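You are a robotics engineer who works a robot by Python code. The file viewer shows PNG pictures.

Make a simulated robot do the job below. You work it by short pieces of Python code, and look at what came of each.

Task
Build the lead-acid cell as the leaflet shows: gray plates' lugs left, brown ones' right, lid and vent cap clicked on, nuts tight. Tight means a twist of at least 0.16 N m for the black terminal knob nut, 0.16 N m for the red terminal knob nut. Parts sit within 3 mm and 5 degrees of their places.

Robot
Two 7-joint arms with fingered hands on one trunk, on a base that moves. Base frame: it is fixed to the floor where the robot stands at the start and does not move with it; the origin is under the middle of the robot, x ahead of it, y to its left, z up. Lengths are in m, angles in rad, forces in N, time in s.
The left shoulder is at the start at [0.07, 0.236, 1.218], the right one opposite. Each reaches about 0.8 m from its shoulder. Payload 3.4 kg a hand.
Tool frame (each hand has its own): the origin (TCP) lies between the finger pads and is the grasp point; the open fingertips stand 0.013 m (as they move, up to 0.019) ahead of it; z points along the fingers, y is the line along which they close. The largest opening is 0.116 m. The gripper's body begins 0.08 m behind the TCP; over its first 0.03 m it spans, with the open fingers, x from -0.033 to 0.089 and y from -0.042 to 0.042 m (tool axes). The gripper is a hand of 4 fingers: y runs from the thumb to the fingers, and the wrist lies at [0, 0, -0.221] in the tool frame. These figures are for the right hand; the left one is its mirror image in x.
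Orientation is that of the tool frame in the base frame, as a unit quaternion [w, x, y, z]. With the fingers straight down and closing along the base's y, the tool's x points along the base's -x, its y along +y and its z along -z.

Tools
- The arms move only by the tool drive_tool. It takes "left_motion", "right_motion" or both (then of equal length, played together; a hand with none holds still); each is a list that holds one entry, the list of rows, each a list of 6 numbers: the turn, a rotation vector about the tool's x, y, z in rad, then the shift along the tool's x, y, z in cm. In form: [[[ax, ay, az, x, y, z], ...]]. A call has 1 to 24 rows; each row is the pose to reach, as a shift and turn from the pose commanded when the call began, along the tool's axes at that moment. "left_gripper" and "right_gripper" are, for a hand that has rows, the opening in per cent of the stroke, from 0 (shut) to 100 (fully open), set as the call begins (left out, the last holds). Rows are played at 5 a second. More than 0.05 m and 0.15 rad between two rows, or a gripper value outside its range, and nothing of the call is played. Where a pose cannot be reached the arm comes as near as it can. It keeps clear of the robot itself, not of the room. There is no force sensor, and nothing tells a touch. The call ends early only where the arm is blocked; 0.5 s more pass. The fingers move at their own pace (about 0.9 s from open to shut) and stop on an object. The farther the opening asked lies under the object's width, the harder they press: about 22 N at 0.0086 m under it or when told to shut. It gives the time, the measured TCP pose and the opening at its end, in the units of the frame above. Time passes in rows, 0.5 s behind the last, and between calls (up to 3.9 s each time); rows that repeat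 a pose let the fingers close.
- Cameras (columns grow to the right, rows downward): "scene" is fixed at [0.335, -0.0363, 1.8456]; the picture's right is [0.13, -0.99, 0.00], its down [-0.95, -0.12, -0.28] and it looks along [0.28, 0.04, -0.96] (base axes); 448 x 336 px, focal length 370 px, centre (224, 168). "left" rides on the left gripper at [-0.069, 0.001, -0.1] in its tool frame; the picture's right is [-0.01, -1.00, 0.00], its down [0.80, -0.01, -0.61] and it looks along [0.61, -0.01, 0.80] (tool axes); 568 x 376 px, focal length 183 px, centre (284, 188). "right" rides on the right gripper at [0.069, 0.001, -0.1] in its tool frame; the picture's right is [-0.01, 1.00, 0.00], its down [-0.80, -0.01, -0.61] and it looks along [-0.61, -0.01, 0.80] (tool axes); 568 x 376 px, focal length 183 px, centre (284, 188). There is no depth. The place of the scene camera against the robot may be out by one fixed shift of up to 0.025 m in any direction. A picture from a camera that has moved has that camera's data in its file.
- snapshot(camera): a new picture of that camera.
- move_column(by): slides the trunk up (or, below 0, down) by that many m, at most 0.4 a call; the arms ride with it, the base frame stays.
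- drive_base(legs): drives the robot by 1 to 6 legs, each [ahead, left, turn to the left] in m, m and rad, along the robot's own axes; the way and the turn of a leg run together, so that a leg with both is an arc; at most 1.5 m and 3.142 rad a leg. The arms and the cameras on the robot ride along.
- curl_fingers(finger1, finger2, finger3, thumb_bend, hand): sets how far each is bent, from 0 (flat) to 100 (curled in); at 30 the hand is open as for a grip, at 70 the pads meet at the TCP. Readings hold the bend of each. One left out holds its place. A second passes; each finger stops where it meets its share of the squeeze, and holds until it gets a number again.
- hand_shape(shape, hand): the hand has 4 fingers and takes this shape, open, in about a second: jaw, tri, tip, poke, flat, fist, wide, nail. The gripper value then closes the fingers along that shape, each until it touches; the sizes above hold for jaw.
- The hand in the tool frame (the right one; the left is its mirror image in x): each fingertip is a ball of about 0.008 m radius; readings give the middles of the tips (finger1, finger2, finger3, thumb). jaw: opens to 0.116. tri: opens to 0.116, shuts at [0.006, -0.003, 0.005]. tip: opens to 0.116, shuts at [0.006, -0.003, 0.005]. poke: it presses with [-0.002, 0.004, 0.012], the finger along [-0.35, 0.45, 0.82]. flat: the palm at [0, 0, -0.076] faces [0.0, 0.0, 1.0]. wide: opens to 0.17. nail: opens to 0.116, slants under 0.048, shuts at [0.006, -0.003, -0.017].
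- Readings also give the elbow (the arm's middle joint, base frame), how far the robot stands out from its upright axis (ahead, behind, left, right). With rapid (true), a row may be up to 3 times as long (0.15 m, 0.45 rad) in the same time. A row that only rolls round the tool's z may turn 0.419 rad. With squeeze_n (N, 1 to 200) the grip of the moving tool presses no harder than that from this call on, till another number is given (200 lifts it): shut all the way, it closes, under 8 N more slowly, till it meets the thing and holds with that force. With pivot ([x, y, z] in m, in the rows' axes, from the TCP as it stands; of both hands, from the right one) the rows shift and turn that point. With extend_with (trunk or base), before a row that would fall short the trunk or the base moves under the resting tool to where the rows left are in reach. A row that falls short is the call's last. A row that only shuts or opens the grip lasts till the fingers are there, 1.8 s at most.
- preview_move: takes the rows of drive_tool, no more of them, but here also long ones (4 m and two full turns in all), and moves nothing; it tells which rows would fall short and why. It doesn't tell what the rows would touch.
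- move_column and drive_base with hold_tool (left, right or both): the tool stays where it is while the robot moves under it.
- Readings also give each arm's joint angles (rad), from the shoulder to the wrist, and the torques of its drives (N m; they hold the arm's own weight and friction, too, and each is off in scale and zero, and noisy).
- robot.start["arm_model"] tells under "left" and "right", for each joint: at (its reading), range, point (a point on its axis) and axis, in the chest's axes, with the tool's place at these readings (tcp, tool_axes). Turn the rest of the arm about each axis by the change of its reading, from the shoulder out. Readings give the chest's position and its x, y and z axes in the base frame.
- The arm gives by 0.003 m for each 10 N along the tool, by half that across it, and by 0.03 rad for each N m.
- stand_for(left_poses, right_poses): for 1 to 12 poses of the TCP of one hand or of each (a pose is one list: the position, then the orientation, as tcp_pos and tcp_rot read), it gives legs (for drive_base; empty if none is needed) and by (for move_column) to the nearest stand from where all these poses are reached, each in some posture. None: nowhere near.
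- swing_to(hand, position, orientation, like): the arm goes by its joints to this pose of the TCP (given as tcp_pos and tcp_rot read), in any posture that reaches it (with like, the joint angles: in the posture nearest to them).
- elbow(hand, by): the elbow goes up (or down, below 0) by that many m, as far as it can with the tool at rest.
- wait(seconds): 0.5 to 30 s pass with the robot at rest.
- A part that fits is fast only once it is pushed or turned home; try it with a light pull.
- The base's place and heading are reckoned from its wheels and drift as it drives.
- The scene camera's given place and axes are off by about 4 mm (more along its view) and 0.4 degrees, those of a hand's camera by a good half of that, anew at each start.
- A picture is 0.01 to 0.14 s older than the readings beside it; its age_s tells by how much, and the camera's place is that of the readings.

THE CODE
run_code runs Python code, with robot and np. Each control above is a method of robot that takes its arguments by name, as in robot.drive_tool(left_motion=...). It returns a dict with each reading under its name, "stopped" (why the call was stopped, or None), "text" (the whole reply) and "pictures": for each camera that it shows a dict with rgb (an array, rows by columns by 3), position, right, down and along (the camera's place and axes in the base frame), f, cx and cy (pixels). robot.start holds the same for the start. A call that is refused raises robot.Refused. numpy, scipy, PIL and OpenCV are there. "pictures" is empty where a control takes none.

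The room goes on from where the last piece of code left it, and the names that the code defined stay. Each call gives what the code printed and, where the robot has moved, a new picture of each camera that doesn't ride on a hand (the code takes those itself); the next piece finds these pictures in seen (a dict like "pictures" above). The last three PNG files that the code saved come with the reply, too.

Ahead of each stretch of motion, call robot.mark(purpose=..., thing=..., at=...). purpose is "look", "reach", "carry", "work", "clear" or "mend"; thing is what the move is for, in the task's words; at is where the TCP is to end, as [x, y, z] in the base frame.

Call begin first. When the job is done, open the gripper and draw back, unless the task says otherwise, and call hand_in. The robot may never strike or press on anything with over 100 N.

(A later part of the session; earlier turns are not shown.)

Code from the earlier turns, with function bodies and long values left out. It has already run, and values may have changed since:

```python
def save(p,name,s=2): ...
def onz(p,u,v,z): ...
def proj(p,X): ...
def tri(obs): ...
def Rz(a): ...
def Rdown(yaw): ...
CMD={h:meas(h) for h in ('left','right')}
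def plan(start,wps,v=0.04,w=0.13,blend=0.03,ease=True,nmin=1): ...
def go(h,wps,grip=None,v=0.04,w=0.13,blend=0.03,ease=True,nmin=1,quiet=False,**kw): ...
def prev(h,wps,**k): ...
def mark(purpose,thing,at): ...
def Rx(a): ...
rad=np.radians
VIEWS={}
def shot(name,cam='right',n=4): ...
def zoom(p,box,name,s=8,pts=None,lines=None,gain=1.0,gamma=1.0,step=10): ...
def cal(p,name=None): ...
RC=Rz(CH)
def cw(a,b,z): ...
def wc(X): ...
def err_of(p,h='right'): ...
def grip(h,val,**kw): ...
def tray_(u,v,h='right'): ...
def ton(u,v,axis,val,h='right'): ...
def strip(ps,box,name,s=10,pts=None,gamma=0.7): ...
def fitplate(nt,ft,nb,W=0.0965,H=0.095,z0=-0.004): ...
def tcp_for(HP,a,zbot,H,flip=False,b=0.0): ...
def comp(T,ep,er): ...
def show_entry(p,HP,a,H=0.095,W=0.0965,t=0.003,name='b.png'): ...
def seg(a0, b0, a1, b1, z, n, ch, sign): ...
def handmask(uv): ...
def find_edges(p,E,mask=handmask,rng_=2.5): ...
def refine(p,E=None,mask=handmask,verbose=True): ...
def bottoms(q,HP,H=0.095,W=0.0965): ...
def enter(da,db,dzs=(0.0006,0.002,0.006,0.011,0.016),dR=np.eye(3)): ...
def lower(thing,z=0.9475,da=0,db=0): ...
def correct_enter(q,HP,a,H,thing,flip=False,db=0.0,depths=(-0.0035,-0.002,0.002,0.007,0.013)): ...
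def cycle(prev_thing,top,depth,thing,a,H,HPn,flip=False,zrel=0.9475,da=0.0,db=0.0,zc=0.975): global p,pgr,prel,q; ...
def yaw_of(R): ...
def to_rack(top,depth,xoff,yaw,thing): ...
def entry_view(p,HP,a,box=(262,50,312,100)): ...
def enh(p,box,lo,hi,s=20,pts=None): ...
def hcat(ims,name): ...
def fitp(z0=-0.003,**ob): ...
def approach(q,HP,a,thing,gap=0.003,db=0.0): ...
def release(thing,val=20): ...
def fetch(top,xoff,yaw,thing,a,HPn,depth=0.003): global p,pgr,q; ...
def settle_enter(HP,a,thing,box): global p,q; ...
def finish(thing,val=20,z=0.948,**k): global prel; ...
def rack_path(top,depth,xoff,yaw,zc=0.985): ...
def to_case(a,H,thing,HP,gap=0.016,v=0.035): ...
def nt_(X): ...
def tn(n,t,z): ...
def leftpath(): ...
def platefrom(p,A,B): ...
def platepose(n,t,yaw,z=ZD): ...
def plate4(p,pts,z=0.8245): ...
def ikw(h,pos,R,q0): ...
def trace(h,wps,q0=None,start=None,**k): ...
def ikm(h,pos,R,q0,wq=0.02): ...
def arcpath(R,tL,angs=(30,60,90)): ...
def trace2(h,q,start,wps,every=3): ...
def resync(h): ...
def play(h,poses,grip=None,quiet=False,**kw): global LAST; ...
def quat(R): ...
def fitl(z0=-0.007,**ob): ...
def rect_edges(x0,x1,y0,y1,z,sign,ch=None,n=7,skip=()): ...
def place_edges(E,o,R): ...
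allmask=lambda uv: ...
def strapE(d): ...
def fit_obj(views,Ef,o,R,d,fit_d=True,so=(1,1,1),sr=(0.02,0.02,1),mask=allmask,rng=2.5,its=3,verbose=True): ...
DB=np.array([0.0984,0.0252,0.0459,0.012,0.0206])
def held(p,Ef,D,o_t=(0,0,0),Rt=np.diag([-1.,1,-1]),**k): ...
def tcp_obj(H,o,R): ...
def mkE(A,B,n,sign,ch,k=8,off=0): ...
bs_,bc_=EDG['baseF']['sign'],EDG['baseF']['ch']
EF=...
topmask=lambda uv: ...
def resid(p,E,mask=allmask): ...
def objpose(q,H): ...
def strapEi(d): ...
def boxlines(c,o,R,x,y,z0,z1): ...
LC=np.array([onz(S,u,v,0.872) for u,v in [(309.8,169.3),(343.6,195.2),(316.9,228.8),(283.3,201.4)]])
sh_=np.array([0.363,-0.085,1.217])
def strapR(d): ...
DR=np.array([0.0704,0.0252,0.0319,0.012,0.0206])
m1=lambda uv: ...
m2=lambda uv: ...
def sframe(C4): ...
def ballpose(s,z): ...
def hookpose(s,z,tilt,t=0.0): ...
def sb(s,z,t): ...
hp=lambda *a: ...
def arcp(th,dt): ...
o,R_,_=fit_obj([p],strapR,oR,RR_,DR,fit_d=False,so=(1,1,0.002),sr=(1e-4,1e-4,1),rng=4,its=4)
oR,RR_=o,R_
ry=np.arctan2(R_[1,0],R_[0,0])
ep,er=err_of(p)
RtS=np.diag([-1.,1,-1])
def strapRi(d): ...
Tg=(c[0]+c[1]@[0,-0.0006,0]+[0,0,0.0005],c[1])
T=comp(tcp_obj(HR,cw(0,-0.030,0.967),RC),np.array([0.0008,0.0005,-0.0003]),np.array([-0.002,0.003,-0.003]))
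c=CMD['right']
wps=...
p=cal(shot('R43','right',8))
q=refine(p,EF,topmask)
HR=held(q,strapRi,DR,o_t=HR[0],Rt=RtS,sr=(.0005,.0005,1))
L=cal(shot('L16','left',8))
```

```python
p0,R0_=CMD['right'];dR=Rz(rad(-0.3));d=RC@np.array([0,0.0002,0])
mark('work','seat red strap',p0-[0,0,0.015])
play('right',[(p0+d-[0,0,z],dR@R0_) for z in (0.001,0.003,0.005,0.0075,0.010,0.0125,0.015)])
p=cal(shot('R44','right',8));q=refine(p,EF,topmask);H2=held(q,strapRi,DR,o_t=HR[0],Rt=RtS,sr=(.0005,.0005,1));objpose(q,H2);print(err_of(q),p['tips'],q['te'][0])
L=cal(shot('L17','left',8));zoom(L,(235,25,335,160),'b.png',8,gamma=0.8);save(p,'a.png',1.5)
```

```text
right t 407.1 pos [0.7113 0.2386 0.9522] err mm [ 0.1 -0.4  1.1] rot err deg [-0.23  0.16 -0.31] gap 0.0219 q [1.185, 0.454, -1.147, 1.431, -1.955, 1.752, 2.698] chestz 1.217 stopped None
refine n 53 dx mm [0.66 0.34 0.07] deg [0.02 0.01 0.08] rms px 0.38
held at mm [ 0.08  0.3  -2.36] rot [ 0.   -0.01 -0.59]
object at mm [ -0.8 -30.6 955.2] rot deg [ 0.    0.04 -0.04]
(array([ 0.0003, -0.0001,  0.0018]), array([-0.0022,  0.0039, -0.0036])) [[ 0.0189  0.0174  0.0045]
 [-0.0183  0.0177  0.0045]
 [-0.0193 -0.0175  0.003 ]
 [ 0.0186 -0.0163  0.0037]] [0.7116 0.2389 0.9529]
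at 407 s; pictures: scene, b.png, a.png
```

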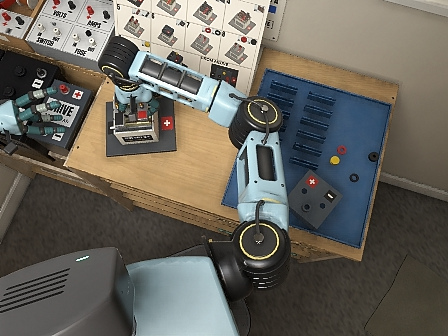

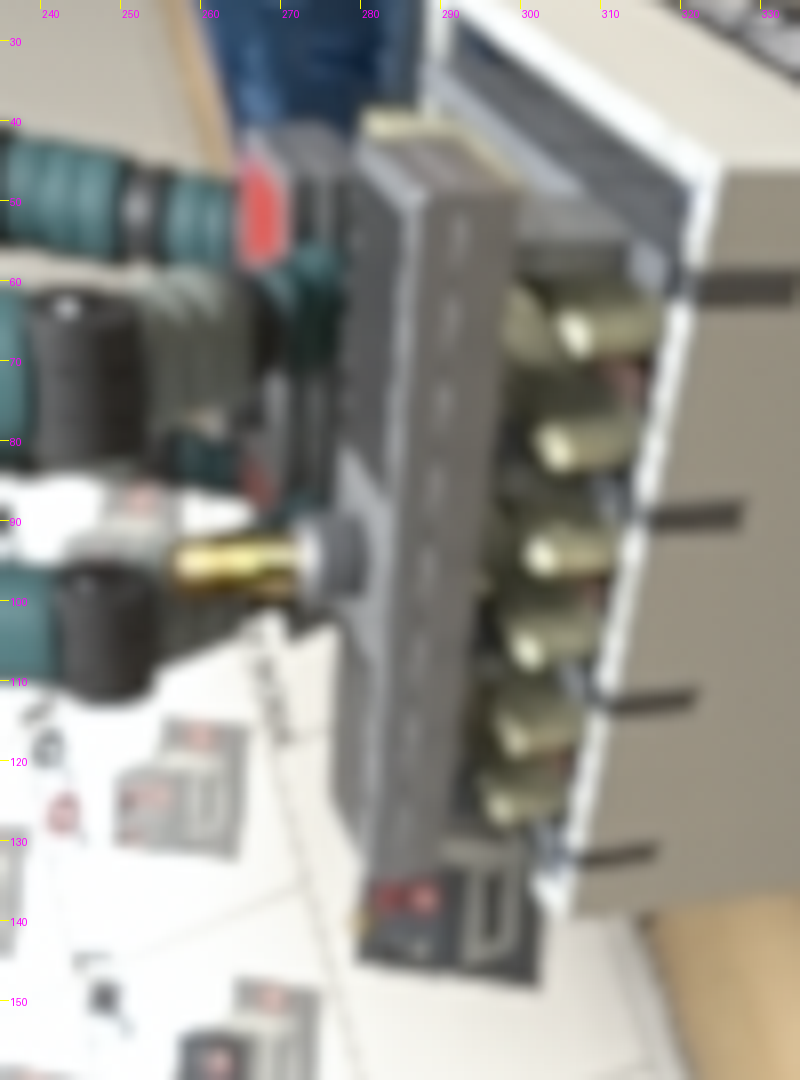

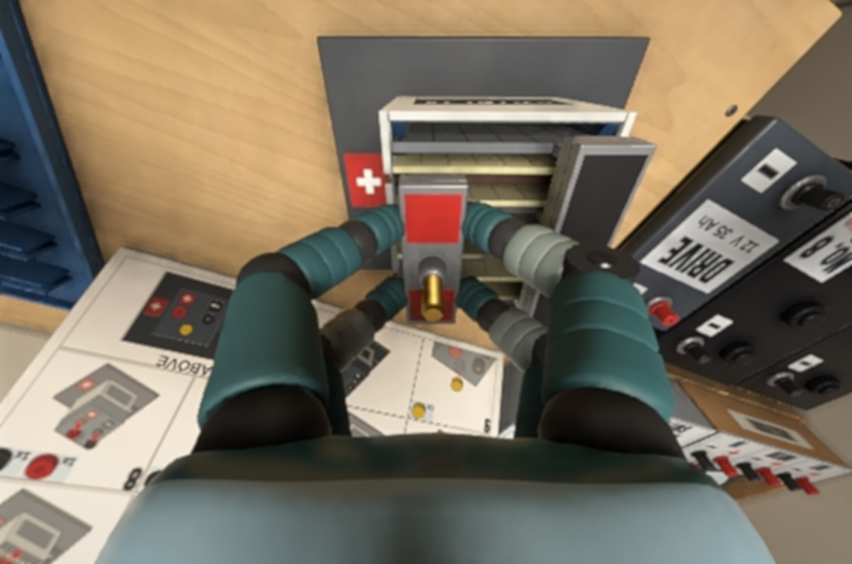

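```python
p0,R0_=CMD['right']
mark('clear','red strap',p0+[0,0,0.055])
play('right',[(p0+[0,0,0.0015],R0_),(p0+[0,0,0.0025],R0_),(p0+[0,0,0.008],R0_),(p0+[0,0,0.03],R0_),(p0+[0,0,0.058],R0_)],grip=31)
p=cal(shot('R45','right',8));q=refine(p,EF,topmask);save(p,'a.png',2)
o,R_,_=fit_obj([q],strapRi,cw(0,-.03,.9545),RC,DR,fit_d=False,sr=(.001,.001,1));print(wc(o))
o,R_,_=fit_obj([q],strapEi,cw(0,.03,.9545),RC,DB,fit_d=False,sr=(.001,.001,1),mask=topmask);print(wc(o))
L=cal(shot('L18','left',8));zoom(L,(235,25,335,150),'b.png',8,gamma=0.7)
S=cal(shot('S9','scene',8));zoom(S,(275,155,385,255),'c.png',7,pts=proj(S,LC))
```

```text
right t 408.7 pos [0.7124 0.2393 1.0083] err mm [ 1.2  0.3 -0.8] rot err deg [-0.24  0.27 -0.31] gap 0.0364 q [1.276, 0.442, -1.1, 1.433, -1.895, 1.859, 2.714] chestz 1.2167 stopped None
refine n 61 dx mm [ 0.76 -0.38  0.22] deg [0.08 0.07 0.06] rms px 0.68
n 49 o [0.7125 0.2395 0.9542] rot [-0.   -0.02  0.02] dims [70.4 25.2 31.9 12.  20.6] rms 0.22
[ 0.0003 -0.0305  0.9542]
n 28 o [0.6983 0.2986 0.9538] rot [0.   0.   0.25] dims [98.4 25.2 45.9 12.  20.6] rms 0.1
[0.0002 0.0303 0.9538]
at 409 s; pictures: scene, a.png, b.png, c.png
```

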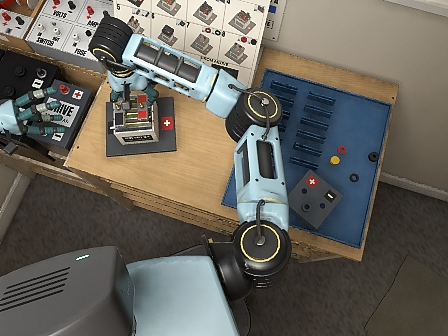

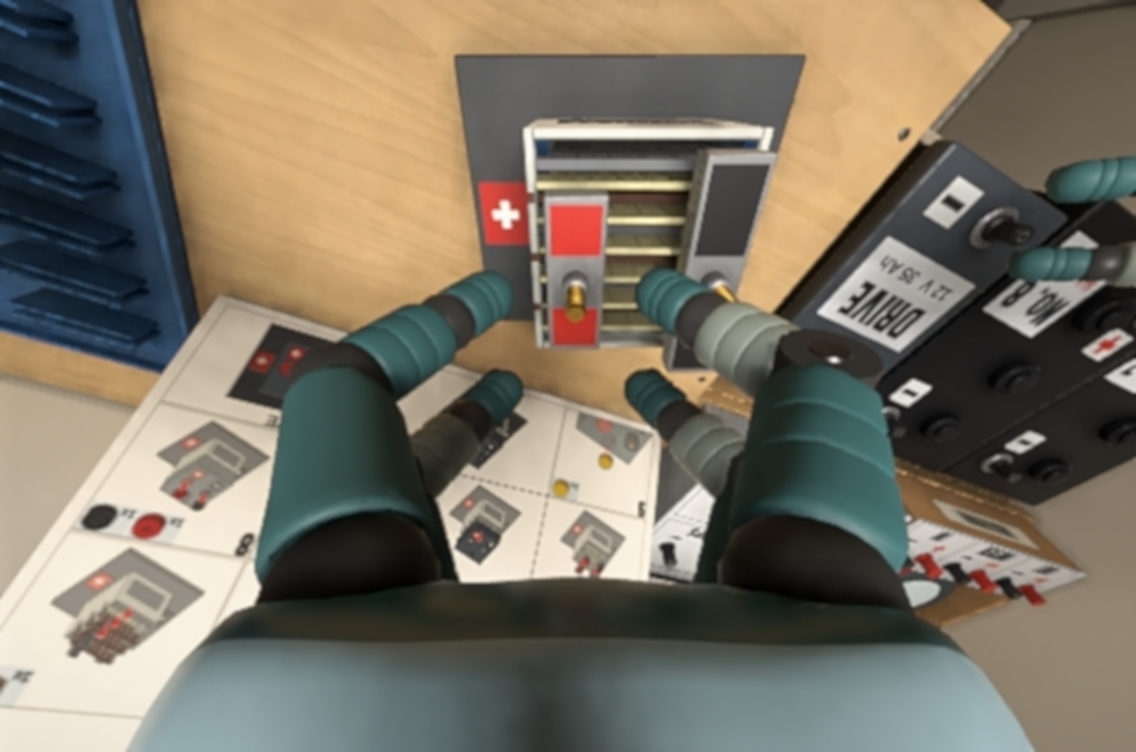

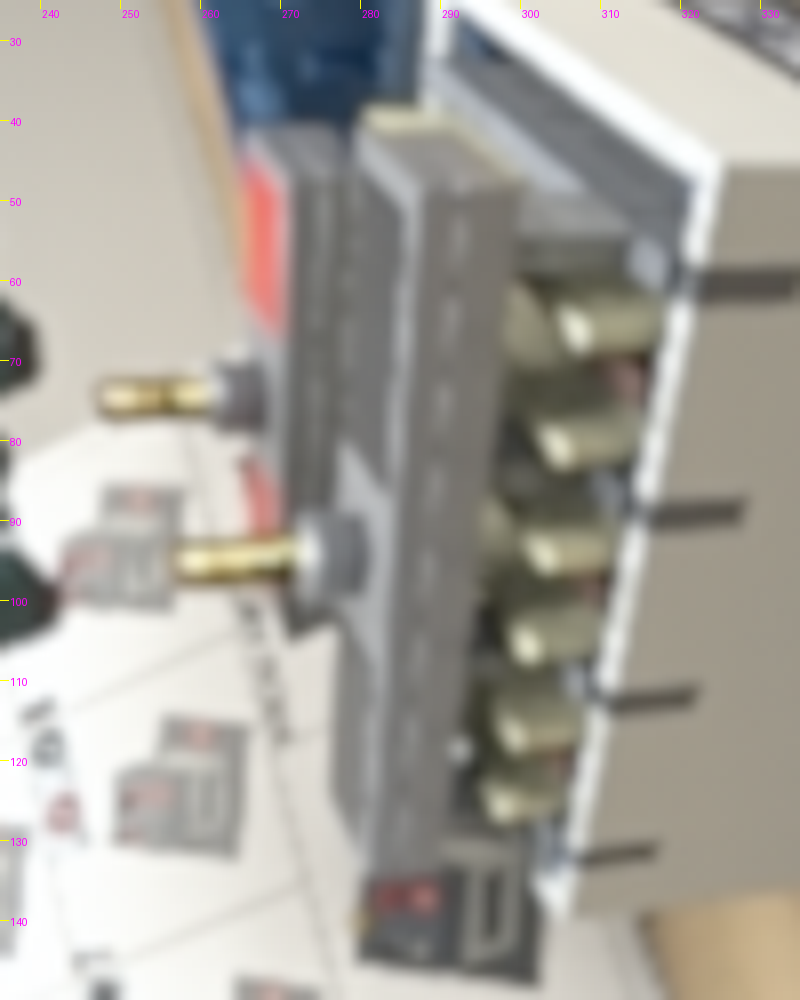

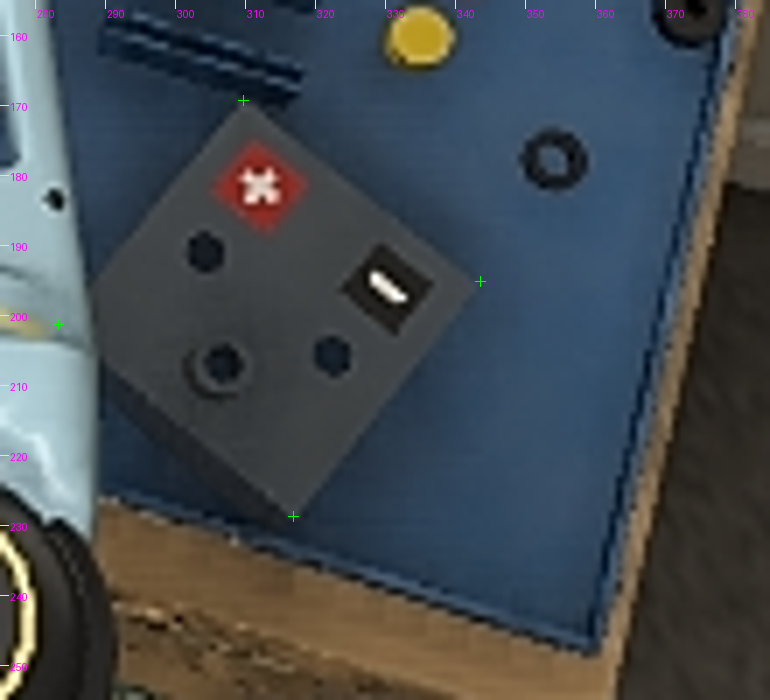

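```python
LY=rad(147.2);oL=np.array([0.5522,-0.2369,0.872]);aL=np.array([np.cos(LY),np.sin(LY),0])
c=CMD['right']
hov=oL-aL*0.045+[0,0,0.038]
wps=[(c[0]+RC@[0,-0.06,0.008],Rdown(rad(25))),(np.array([0.70,-0.05,0.99]),Rdown(rad(85))),(np.array([0.635,-0.24,0.935]),Rdown(rad(135))),(hov,Rdown(LY))]
prev('right',wps+[(oL+[0,0,0.0],Rdown(LY)),(oL-[0,0,0.03],Rdown(LY))])
ps=plan(CMD['right'],wps,v=0.04,w=0.14);print(len(ps),min(np.linalg.norm(x[0]+[0,0,.221]-sh_) for x in ps))
mark('reach','lid',oL-[0,0,0.028])
LAST=robot.hand_shape(shape='wide',hand='right');print(LAST['right_fingertips'],LAST['right_finger_gap'])
go('right',wps,v=0.04,w=0.14,grip=82)
p=cal(shot('R46','right',8));save(p,'a.png',2);print(err_of(p),p['tips'])
```

```text
22 every row is in reach
right fingertips at the last pose, as now bent (base frame): [[0.553, -0.269, 0.839], [0.521, -0.248, 0.839], [0.549, -0.205, 0.839], [0.58, -0.225, 0.838]]
19 0.3000168513052222
[[0.0194, 0.0932, -0.0118], [-0.0193, 0.0919, -0.011], [-0.019, -0.0908, -0.0105], [0.0181, -0.0919, -0.0116]] 0.1672
right t 414.5 pos [ 0.5888 -0.2631  0.9091] err mm [-1.2 -1.8 -0.9] rot err deg [ 0.    0.   -0.44] gap 0.1386 q [0.949, 2.313, -1.588, 2.269, -1.548, 0.935, -0.541] chestz 1.2172 stopped None
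(array([-0.001 , -0.0007, -0.0009]), array([ 0.0016,  0.0011, -0.0071])) [[ 0.0189  0.0771 -0.0021]
 [-0.0199  0.0774 -0.0026]
 [-0.0191 -0.0785 -0.0027]
 [ 0.0185 -0.0775 -0.0017]]
at 415 s; pictures: scene, a.png
```

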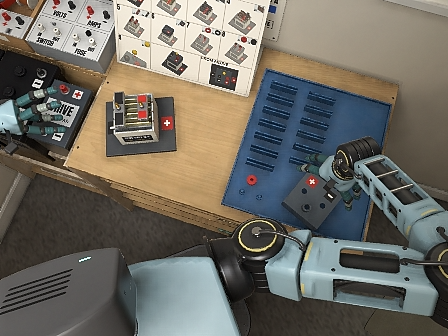

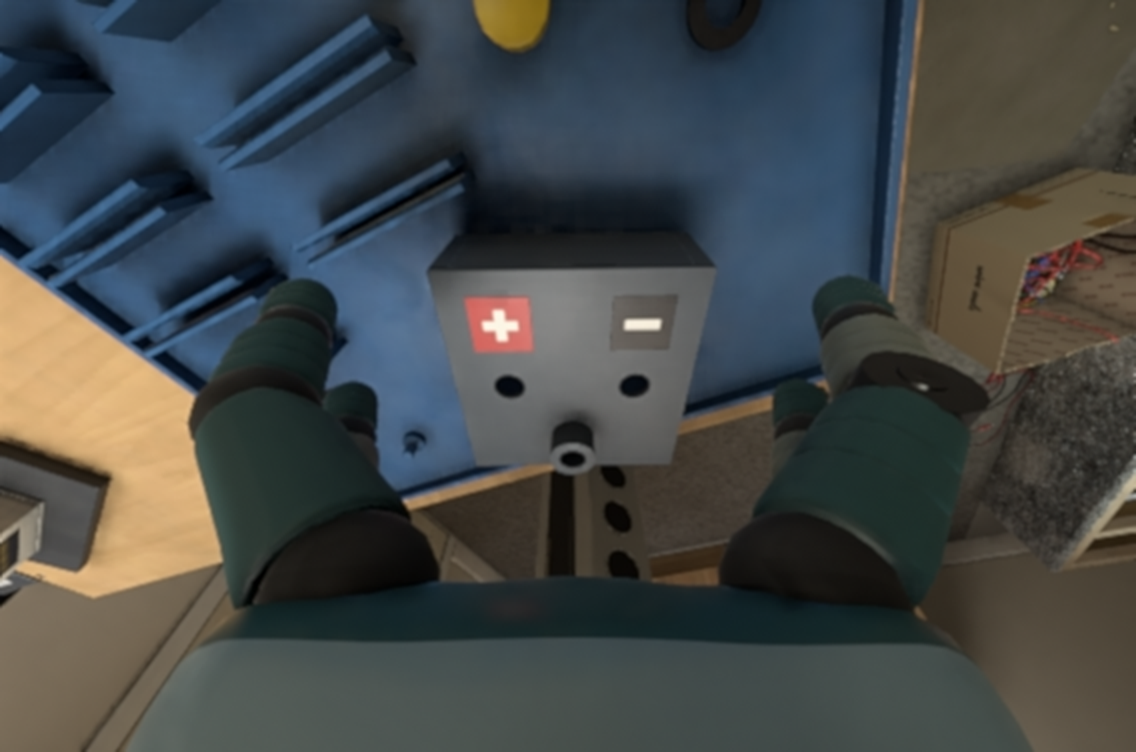

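```python
zoom(p,(205,110,365,245),'a.png',7,gamma=0.7)
R25=cal(VIEWS['R25']);R19=cal(VIEWS['R19'])
print('hole-',tri([(p,634.5/2,385/2),(R25,290/2,241/2),(R19,565.5/2,417.5/2),(S,322.5,205.8)]))
print('hole+',tri([(p,509.5/2,386/2),(R25,54/2,40/2),(R19,497/2,461/2),(S,304.3,190.8)]))
print('neck',tri([(p,573/2,458.5/2),(R25,91/2,244/2),(R19,564/2,486/2),(S,307,207)]))
def lidE(d):
    A,B,l0,l1,m0,m1=d;E={}
    R_=np.array([1.,-1,0])
    for nm,ee in (('p',rect_edges(-l1,-l0,-m1,-m0,0,-1,np.array([1.,-.7,-.3]))),('m',rect_edges(-l1,-l0,m0,m1,0,1,np.array([.3,.4,.3]))),('o',rect_edges(-A/2,A/2,-B/2,B/2,0,-1,np.array([.7,.3,0]),n=11))):
        E.update({nm+k:e for k,e in ee.items()})
    return E
for nm,(u,v) in dict(fr=(429,269),fl=(716,267),bl=(672,464),br=(476,466),hp=(509.5,386),hm=(634.5,385),p0=(465.5,297),p2=(533,352),m0=(677.5,295),m2=(611,350)).items():
    print(nm,np.round(Rz(LY).T@(onz(p,u/2,v/2,0.872)-oL)*1e3,1))
```

```text
hole- (array([ 0.5367, -0.2618,  0.8713]), [array([-0.5,  0.2]), array([2.4, 0.9]), array([0.6, 0.4]), array([-0.2, -0.4])])
hole+ (array([ 0.5698, -0.2115,  0.8722]), [array([-0.7,  0.3]), array([2.7, 1.1]), array([0.5, 0.2]), array([ 0.1, -0.2])])
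neck (array([ 0.5246, -0.2183,  0.8876]), [array([-0.6,  0. ]), array([3.5, 1. ]), array([0.8, 0.5]), array([-0.1, -0.5])])
fr [-59.3 -54.8   0. ]
fl [-58.7  55.1   0. ]
bl [57.1 56.5  0. ]
br [ 58.2 -56.4   0. ]
hp [ -1.2 -30.3   0. ]
hm [-1.2 29.6  0. ]
p0 [-47.5 -42.9   0. ]
p2 [-20.6 -17.5   0. ]
m0 [-47.4  42.4   0. ]
m2 [-21.3  17.3   0. ]
at 415 s; pictures: a.png
```

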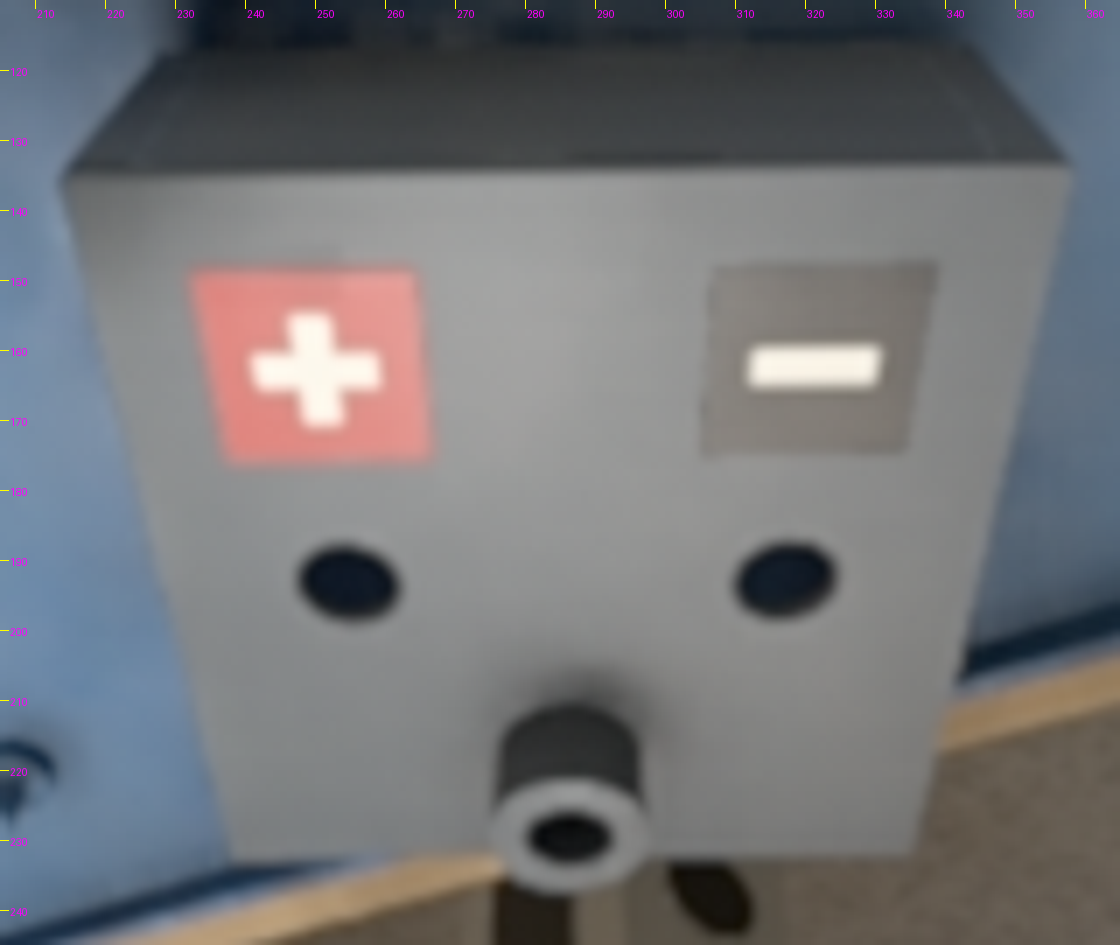

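```python
oL=oL+Rz(LY)@[-0.001,-0.0002,0];ep,er=err_of(p)
Tg=comp((np.r_[oL[:2],0.8625],Rdown(LY)),ep*[1,1,0],er*0.8)
go('right',[(Tg[0]+[0,0,0.02]-aL*0.004,Tg[1]),(Tg[0],Tg[1],0.01)],v=0.02,blend=0.01)
p=cal(shot('R47','right',8));save(p,'a.png',2);print(p['te'][0],err_of(p),p['tips'])
DL=np.array([0.116,0.111,0.020,0.0463,0.0174,0.0427])
o,R_,DL2=fit_obj([p],lidE,oL,Rz(LY),DL,so=(1,1,1e-5),sr=(1e-4,1e-4,1),rng=3.5,mask=lambda uv:(uv[...,1]<145)|((abs(uv[...,0]-287)<75)&(uv[...,1]<285)))
E=place_edges(lidE(DL2),o,R_);zoom(p,(150,40,420,290),'b.png',4,gamma=0.8,pts=np.vstack([proj(p,e['P']) for e in E.values()]))
```

```text
right t 416.5 pos [ 0.5537 -0.237   0.8628] err mm [-0.5 -0.4  0.3] rot err deg [-0.11  0.23 -0.16] gap 0.1386 q [0.909, 2.244, -1.756, 2.36, -1.815, 0.791, -0.318] chestz 1.2168 stopped None
[ 0.5547 -0.237   0.8635] (array([ 0.0005, -0.0004,  0.001 ]), array([-0.0028,  0.0043, -0.0031])) [[ 0.0189  0.0771 -0.0021]
 [-0.0199  0.0774 -0.0026]
 [-0.0191 -0.0785 -0.0027]
 [ 0.0185 -0.0775 -0.0017]]
n 61 o [ 0.5536 -0.2363  0.872 ] rot [-0.    0.   -0.03] dims [118.27 111.01  21.37  47.89  17.3   43.84] rms 0.2
at 417 s; pictures: scene, a.png, b.png
```

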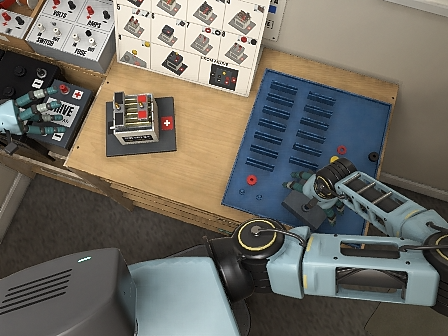

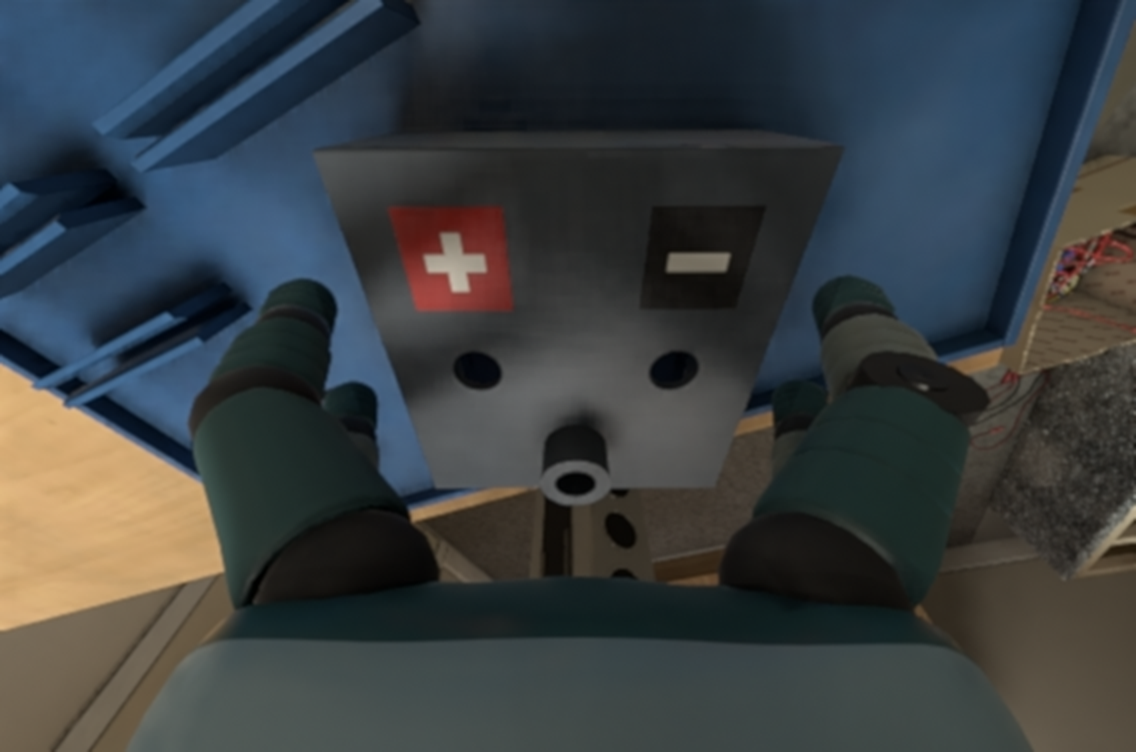

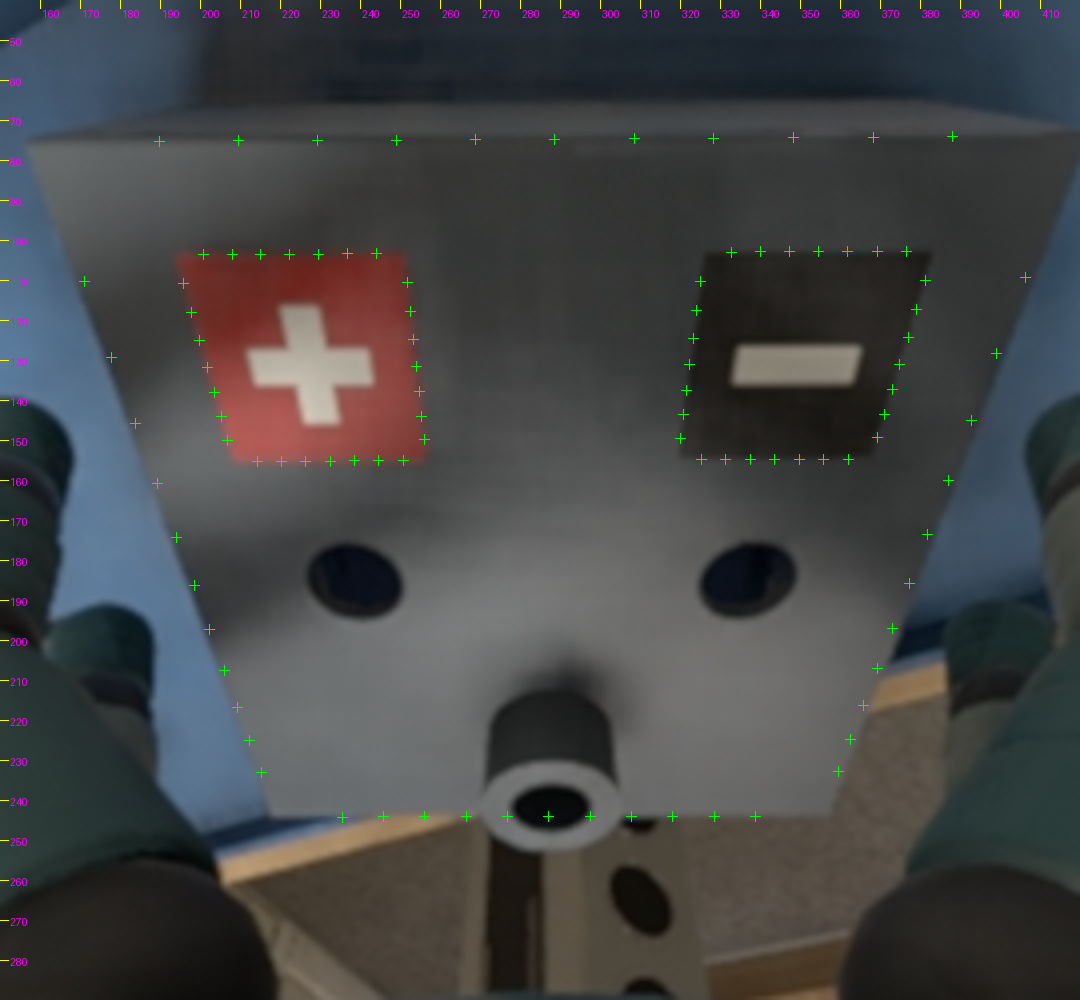

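```python
for z in (-0.0085,-0.0095,-0.0105):
    print(z,[np.round(ton(u/2,v/2,2,z)[:2]*1e3,1) for u,v in [(315.5,150),(842,147),(716,487),(434,489),(477.5,370.5),(674,369.5),(389.5,207),(513,311),(765,205),(640,309)]])
print('front bottom',ton(288,65.3,0,ton(288,74.3,2,-0.0095)[0]))
mark('work','grip lid',CMD['right'][0])
grip('right',0)
p=cal(shot('R48','right',8));print(p['tips'],err_of(p));save(p,'a.png',2)
```

```text
-0.0085 [array([ 58.1, -55.8]), array([57.9, 56. ]), array([-59.4,  57.2]), array([-60.9, -57.8]), array([ -0.5, -30.3]), array([-0.3, 30.4]), array([ 46.7, -43.3]), array([ 19.8, -17.3]), array([46.6, 43.4]), array([20.3, 17.7])]
-0.0095 [array([ 58.2, -55.2]), array([58. , 55.4]), array([-58. ,  56.5]), array([-59.5, -57.1]), array([  0.2, -30. ]), array([ 0.4, 30. ]), array([ 46.9, -42.9]), array([ 20.4, -17.1]), array([46.8, 43. ]), array([20.8, 17.5])]
-0.0105 [array([ 58.3, -54.6]), array([58. , 54.8]), array([-56.6,  55.9]), array([-58.1, -56.5]), array([  1. , -29.7]), array([ 1.2, 29.7]), array([ 47.2, -42.4]), array([ 20.9, -16.9]), array([47. , 42.5]), array([21.3, 17.3])]
front bottom [0.0581 0.0004 0.0416]
right t 418.2 pos [ 0.5539 -0.2374  0.865 ] err mm [-0.3 -0.8  2.5] rot err deg [-0.48  0.21 -0.16] gap 0.1123 q [0.909, 2.248, -1.751, 2.363, -1.813, 0.796, -0.319] chestz 1.2169 stopped None
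[[ 0.019   0.0632  0.0058]
 [-0.0183  0.0631  0.0049]
 [-0.0195 -0.0636  0.0047]
 [ 0.019  -0.0636  0.0052]] (array([-0.0001, -0.0001,  0.0024]), array([-0.0078,  0.0039, -0.0034]))
at 418 s; pictures: scene, a.png
```

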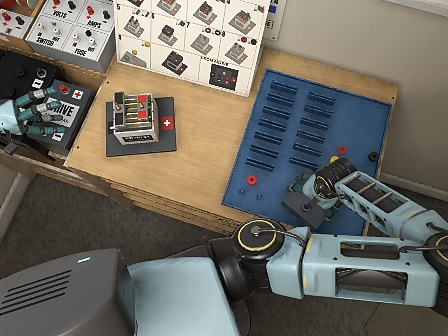

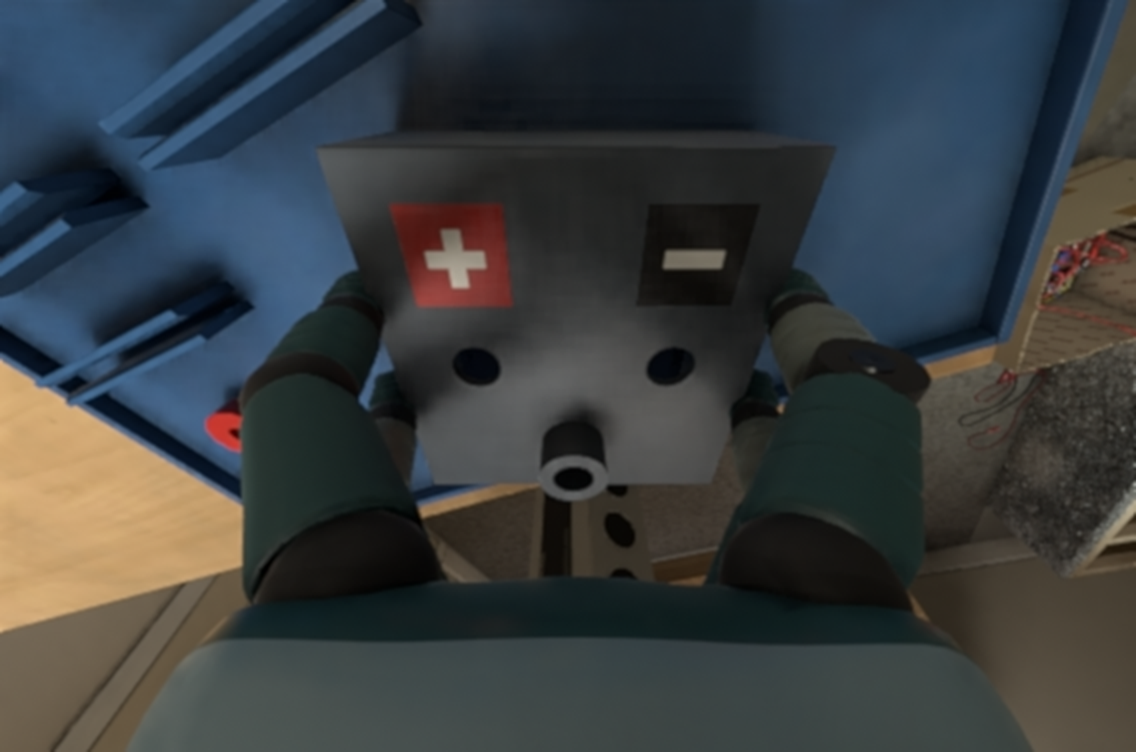

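```python
def lidEi(d): return {k:e for k,e in lidE(d).items() if k[0]!='o' or k=='ox1'}
DL=np.array([0.1178,0.112,0.0205,0.0468,0.0172,0.0431])
mL=lambda uv:(uv[...,1]<158)|((abs(uv[...,0]-287)<65)&(abs(uv[...,0]-287)>19))
p47=cal(VIEWS['R47']);o,R_,DL=fit_obj([p47],lidEi,p47['te'][0]+p47['te'][1]@[0.0002,0,-0.0095],p47['te'][1]@RtS,DL,so=(1e-5,1,1e-5),sr=(1e-4,1e-4,1),mask=mL)
H0=held(p,lidEi,DL,o_t=(0,0,-0.0075),sr=(.01,.01,1),mask=mL,rng=3)
c=CMD['right'];mark('carry','lid',cw(0,0,0.96))
go('right',[(c[0]+[0,0,0.028],c[1])],v=0.009)
p=cal(shot('R49','right',8));print(p['tips'],err_of(p));save(p,'a.png',2)
H1=held(p,lidEi,DL,o_t=H0[0],sr=(.01,.01,1),mask=mL,rng=3.5)
```

```text
n 62 o [ 0.5549 -0.2372  0.873 ] rot [-0.    0.   -0.08] dims [118.09 112.    20.35  46.55  17.12  43.35] rms 0.27
held at mm [ 0.34 -0.49 -7.64] rot [-1.08 -0.3  -0.61]
right t 419.8 pos [ 0.5537 -0.2363  0.8909] err mm [-0.5  0.3  0.4] rot err deg [-0.22  0.26 -0.16] gap 0.1121 q [0.923, 2.335, -1.677, 2.412, -1.719, 0.86, -0.387] chestz 1.2158 stopped None
[[ 0.019   0.0632  0.0058]
 [-0.0192  0.0621  0.0052]
 [-0.0195 -0.0636  0.0047]
 [ 0.019  -0.0636  0.0052]] (array([0.0004, 0.0005, 0.0004]), array([-0.0044,  0.0052, -0.003 ]))
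held at mm [ 0.26 -0.53 -7.15] rot [-0.85 -0.48 -0.6 ]
at 420 s; pictures: scene, a.png
```

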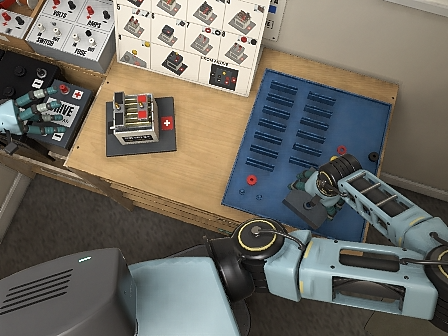

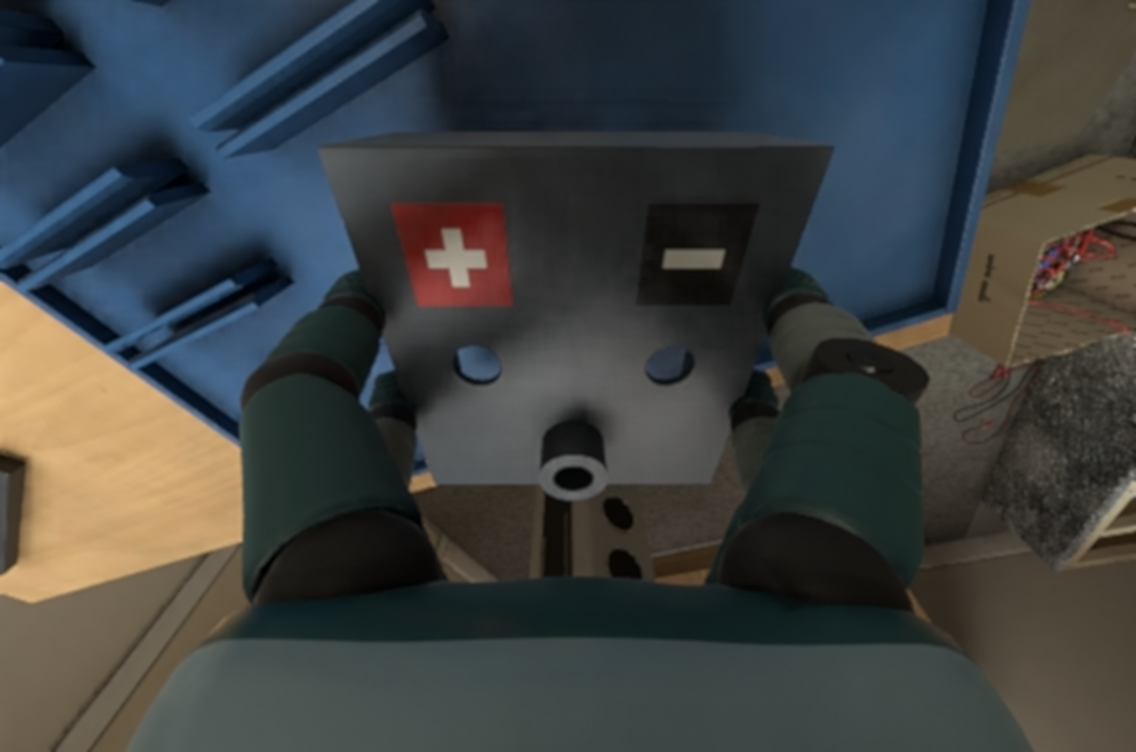

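```python
wps=[(np.array([0.595,-0.23,0.906]),Rdown(rad(138))),(np.array([0.675,-0.11,0.912]),Rdown(rad(95))),(np.array([0.715,0.045,0.925]),Rdown(rad(50)))]
prev('right',wps,v=0.022,w=0.10)
go('right',wps,v=0.022,w=0.10)
p=cal(shot('R50','right',8));print(p['tips'],err_of(p));save(p,'a.png',1.5)
H2=held(p,lidEi,DL,o_t=H1[0],sr=(.01,.01,1),mask=mL,rng=3.5)
```

```text
20 every row is in reach
right fingertips at the last pose, as now bent (base frame): [[0.654, 0.071, 0.919], [0.679, 0.099, 0.919], [0.776, 0.018, 0.919], [0.751, -0.01, 0.919]]
right t 424.3 pos [0.7154 0.0453 0.9259] err mm [0.4 0.3 0.9] rot err deg [-0.15  0.31  0.21] gap 0.112 q [1.134, 1.155, -1.278, 1.922, -1.768, 1.531, 1.944] chestz 1.2169 stopped None
[[ 0.019   0.0632  0.0058]
 [-0.0192  0.0621  0.0052]
 [-0.0195 -0.0636  0.0047]
 [ 0.019  -0.0636  0.0052]] (array([ 0.0004, -0.    ,  0.001 ]), array([-0.0021,  0.0049,  0.0029]))
held at mm [ 0.39 -0.62 -6.31] rot [-0.87 -1.13 -0.54]
at 424 s; pictures: scene, a.png
```

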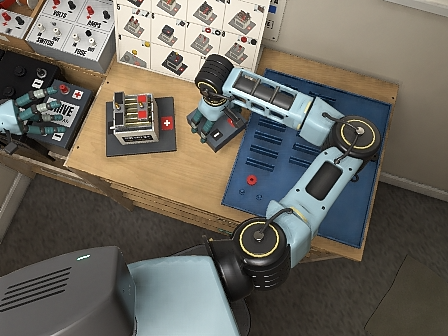

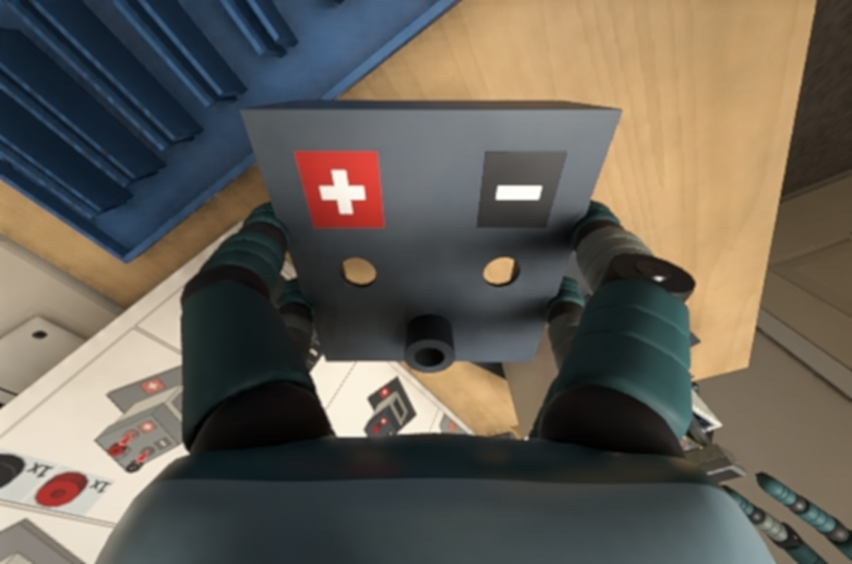

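```python
HLd=held(p,lidEi,DL,o_t=H2[0],sr=(.004,.004,1),mask=mL,rng=3.5)
T=comp(tcp_obj(HLd,cw(0,0,1.036),RC),np.array([0.0006,0.0003,-0.0005]),np.array([-0.003,0.004,-0.003]))
wps=[(cw(-0.025,-0.185,1.005),Rdown(rad(32))),(cw(-0.01,-0.11,1.04),Rdown(rad(18))),(T[0]+[0,0,0.006],T[1]),(T[0],T[1],0.01)]
prev('right',wps,v=0.022,w=0.10,blend=0.015)
ps=plan(CMD['right'],wps,v=0.022,w=0.10,blend=0.015);print([(round(wc(x[0])[1],3),round(x[0][2],3),round(np.degrees(yaw_of(x[1])))) for x in ps])
```

```text
held at mm [ 0.39 -0.62 -6.26] rot [-0.8  -1.01 -0.52]
16 every row is in reach
right fingertips at the last pose, as now bent (base frame): [[0.671, 0.326, 1.025], [0.708, 0.335, 1.025], [0.739, 0.212, 1.023], [0.702, 0.204, 1.023]]
[(np.float64(-0.218), np.float64(0.929), 49), (np.float64(-0.212), np.float64(0.943), 46), (np.float64(-0.204), np.float64(0.961), 42), (np.float64(-0.196), np.float64(0.98), 38), (np.float64(-0.187), np.float64(0.998), 33), (np.float64(-0.172), np.float64(1.011), 29), (np.float64(-0.153), np.float64(1.02), 26), (np.float64(-0.134), np.float64(1.029), 23), (np.float64(-0.116), np.float64(1.037), 19), (np.float64(-0.095), np.float64(1.039), 17), (np.float64(-0.074), np.float64(1.039), 17), (np.float64(-0.054), np.float64(1.038), 16), (np.float64(-0.033), np.float64(1.037), 15), (np.float64(-0.012), np.float64(1.037), 15), (np.float64(-0.001), np.float64(1.031), 14), (np.float64(0.001), np.float64(1.03), 14)]
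at 424 s; pictures: scene
```

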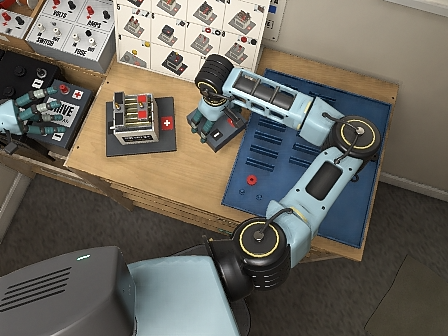

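```python
go('right',wps,v=0.022,w=0.10,blend=0.015)
p=cal(shot('R51','right',8));save(p,'a.png',2)
EFb={'baseF':EF['baseF'],'baseR':mkE((-.081,-.0995,.8325),(-0.06,-.0995,.8325),(0,-1,0),bs_,bc_,6,0.0007),'baseL':mkE((-.081,.0995,.8325),(-0.06,.0995,.8325),(0,1,0),bs_,bc_,6,0.0007)}
mb=lambda uv:(uv[...,1]>4)&(uv[...,1]<62)
print(resid(p,EFb,mb));q=refine(p,EFb,mb)
HLd=held(q,lidEi,DL,o_t=HLd[0],sr=(.004,.004,1),mask=mL,rng=3.5);objpose(q,HLd)
L=cal(shot('L19','left',8));zoom(L,(185,5,345,165),'b.png',6,gamma=0.7)
```

```text
right t 428.9 pos [0.7041 0.2699 1.0287] err mm [-0.5  0.3 -1.5] rot err deg [-0.48  0.01 -0.14] gap 0.0 q [1.428, 0.368, -1.241, 1.318, -1.759, 1.798, 2.738] chestz 1.2174 stopped None
{'baseF': (1.79, 0.5), 'baseR': (-0.02, -0.3), 'baseL': (0.0, 0.1)}
refine n 26 dx mm [1.52 0.34 0.09] deg [ 0.02 -0.04  0.04] rms px 0.1
held at mm [ 1.69 -0.55 -6.07] rot [ 0.01  0.13 -0.47]
object at mm [  -0.6    0.4 1035.4] rot deg [0.54 0.95 0.13]
at 429 s; pictures: scene, a.png, b.png
```

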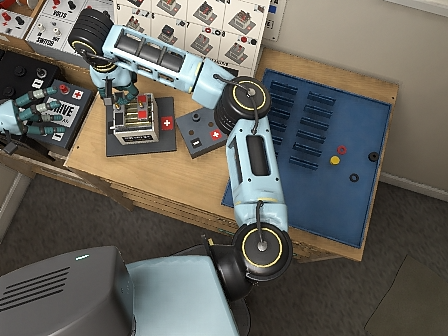

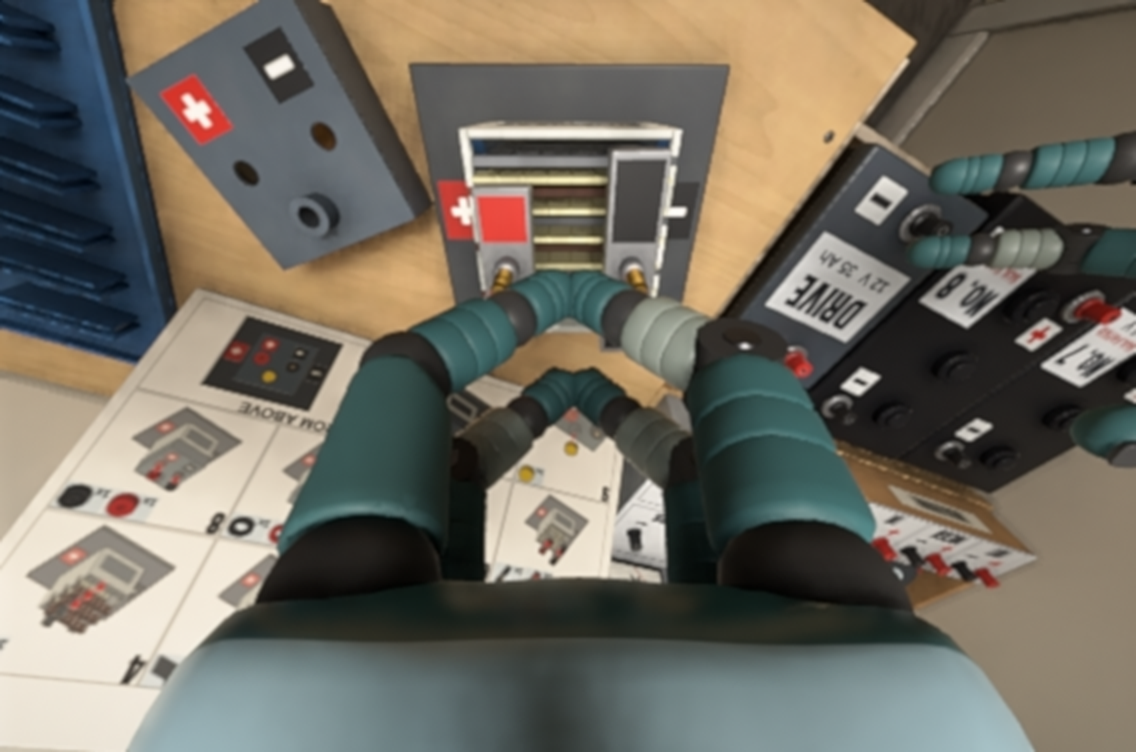

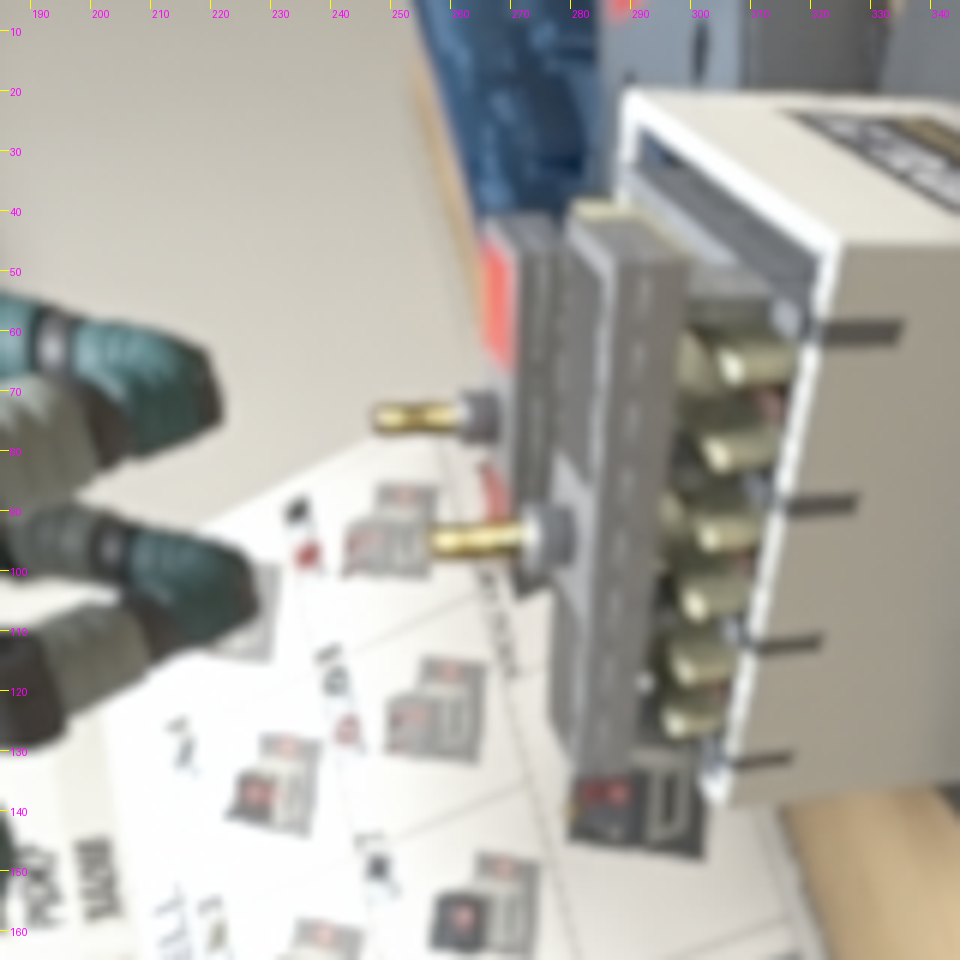

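```python
q=refine(p,EF,topmask);print(resid(q,EF,topmask))
S=cal(shot('S10','scene',10));zoom(S,(160,85,250,170),'a.png',10,step=10)
zoom(q,(55,0,225,145),'b.png',6,gamma=0.8)
for z in (0.865,0.867):
    hp_,hm_=onz(q,246/2,173/2,z),onz(q,323/2,135.5/2,z);d=hm_-hp_;print(z,(hp_+hm_)/2,np.linalg.norm(d),np.degrees(np.arctan2(d[1],d[0]))-90)
o,R_,_=fit_obj([q],strapRi,cw(0,-.03,.9545),RC,DR,fit_d=False,sr=(.001,.001,1),mask=topmask);print(wc(o))
```

```text
refine n 64 dx mm [ 2.01  0.27 -0.18] deg [0.06 0.1  0.06] rms px 0.31
{'baseF': (-0.04, 0.2), 'baseR': (0.0, 0.1), 'baseL': (-0.08, 0.1), 'rimR': (0.06, 0.0), 'rimL': (0.07, 0.1), 'rimL2': (0.2, 0.0), 'rimFi': (0.09, -0.1), 'rimFo': (0.46, -0.6)}
0.865 [0.7085 0.0877 0.865 ] 0.06013494474354236 32.97076872573746
0.867 [0.7081 0.0889 0.867 ] 0.05968091493384438 32.97076872573746
n 28 o [0.7133 0.2389 0.9502] rot [-0.    0.    0.52] dims [70.4 25.2 31.9 12.  20.6] rms 0.52
[ 0.001  -0.0313  0.9502]
at 429 s; pictures: a.png, b.png
```

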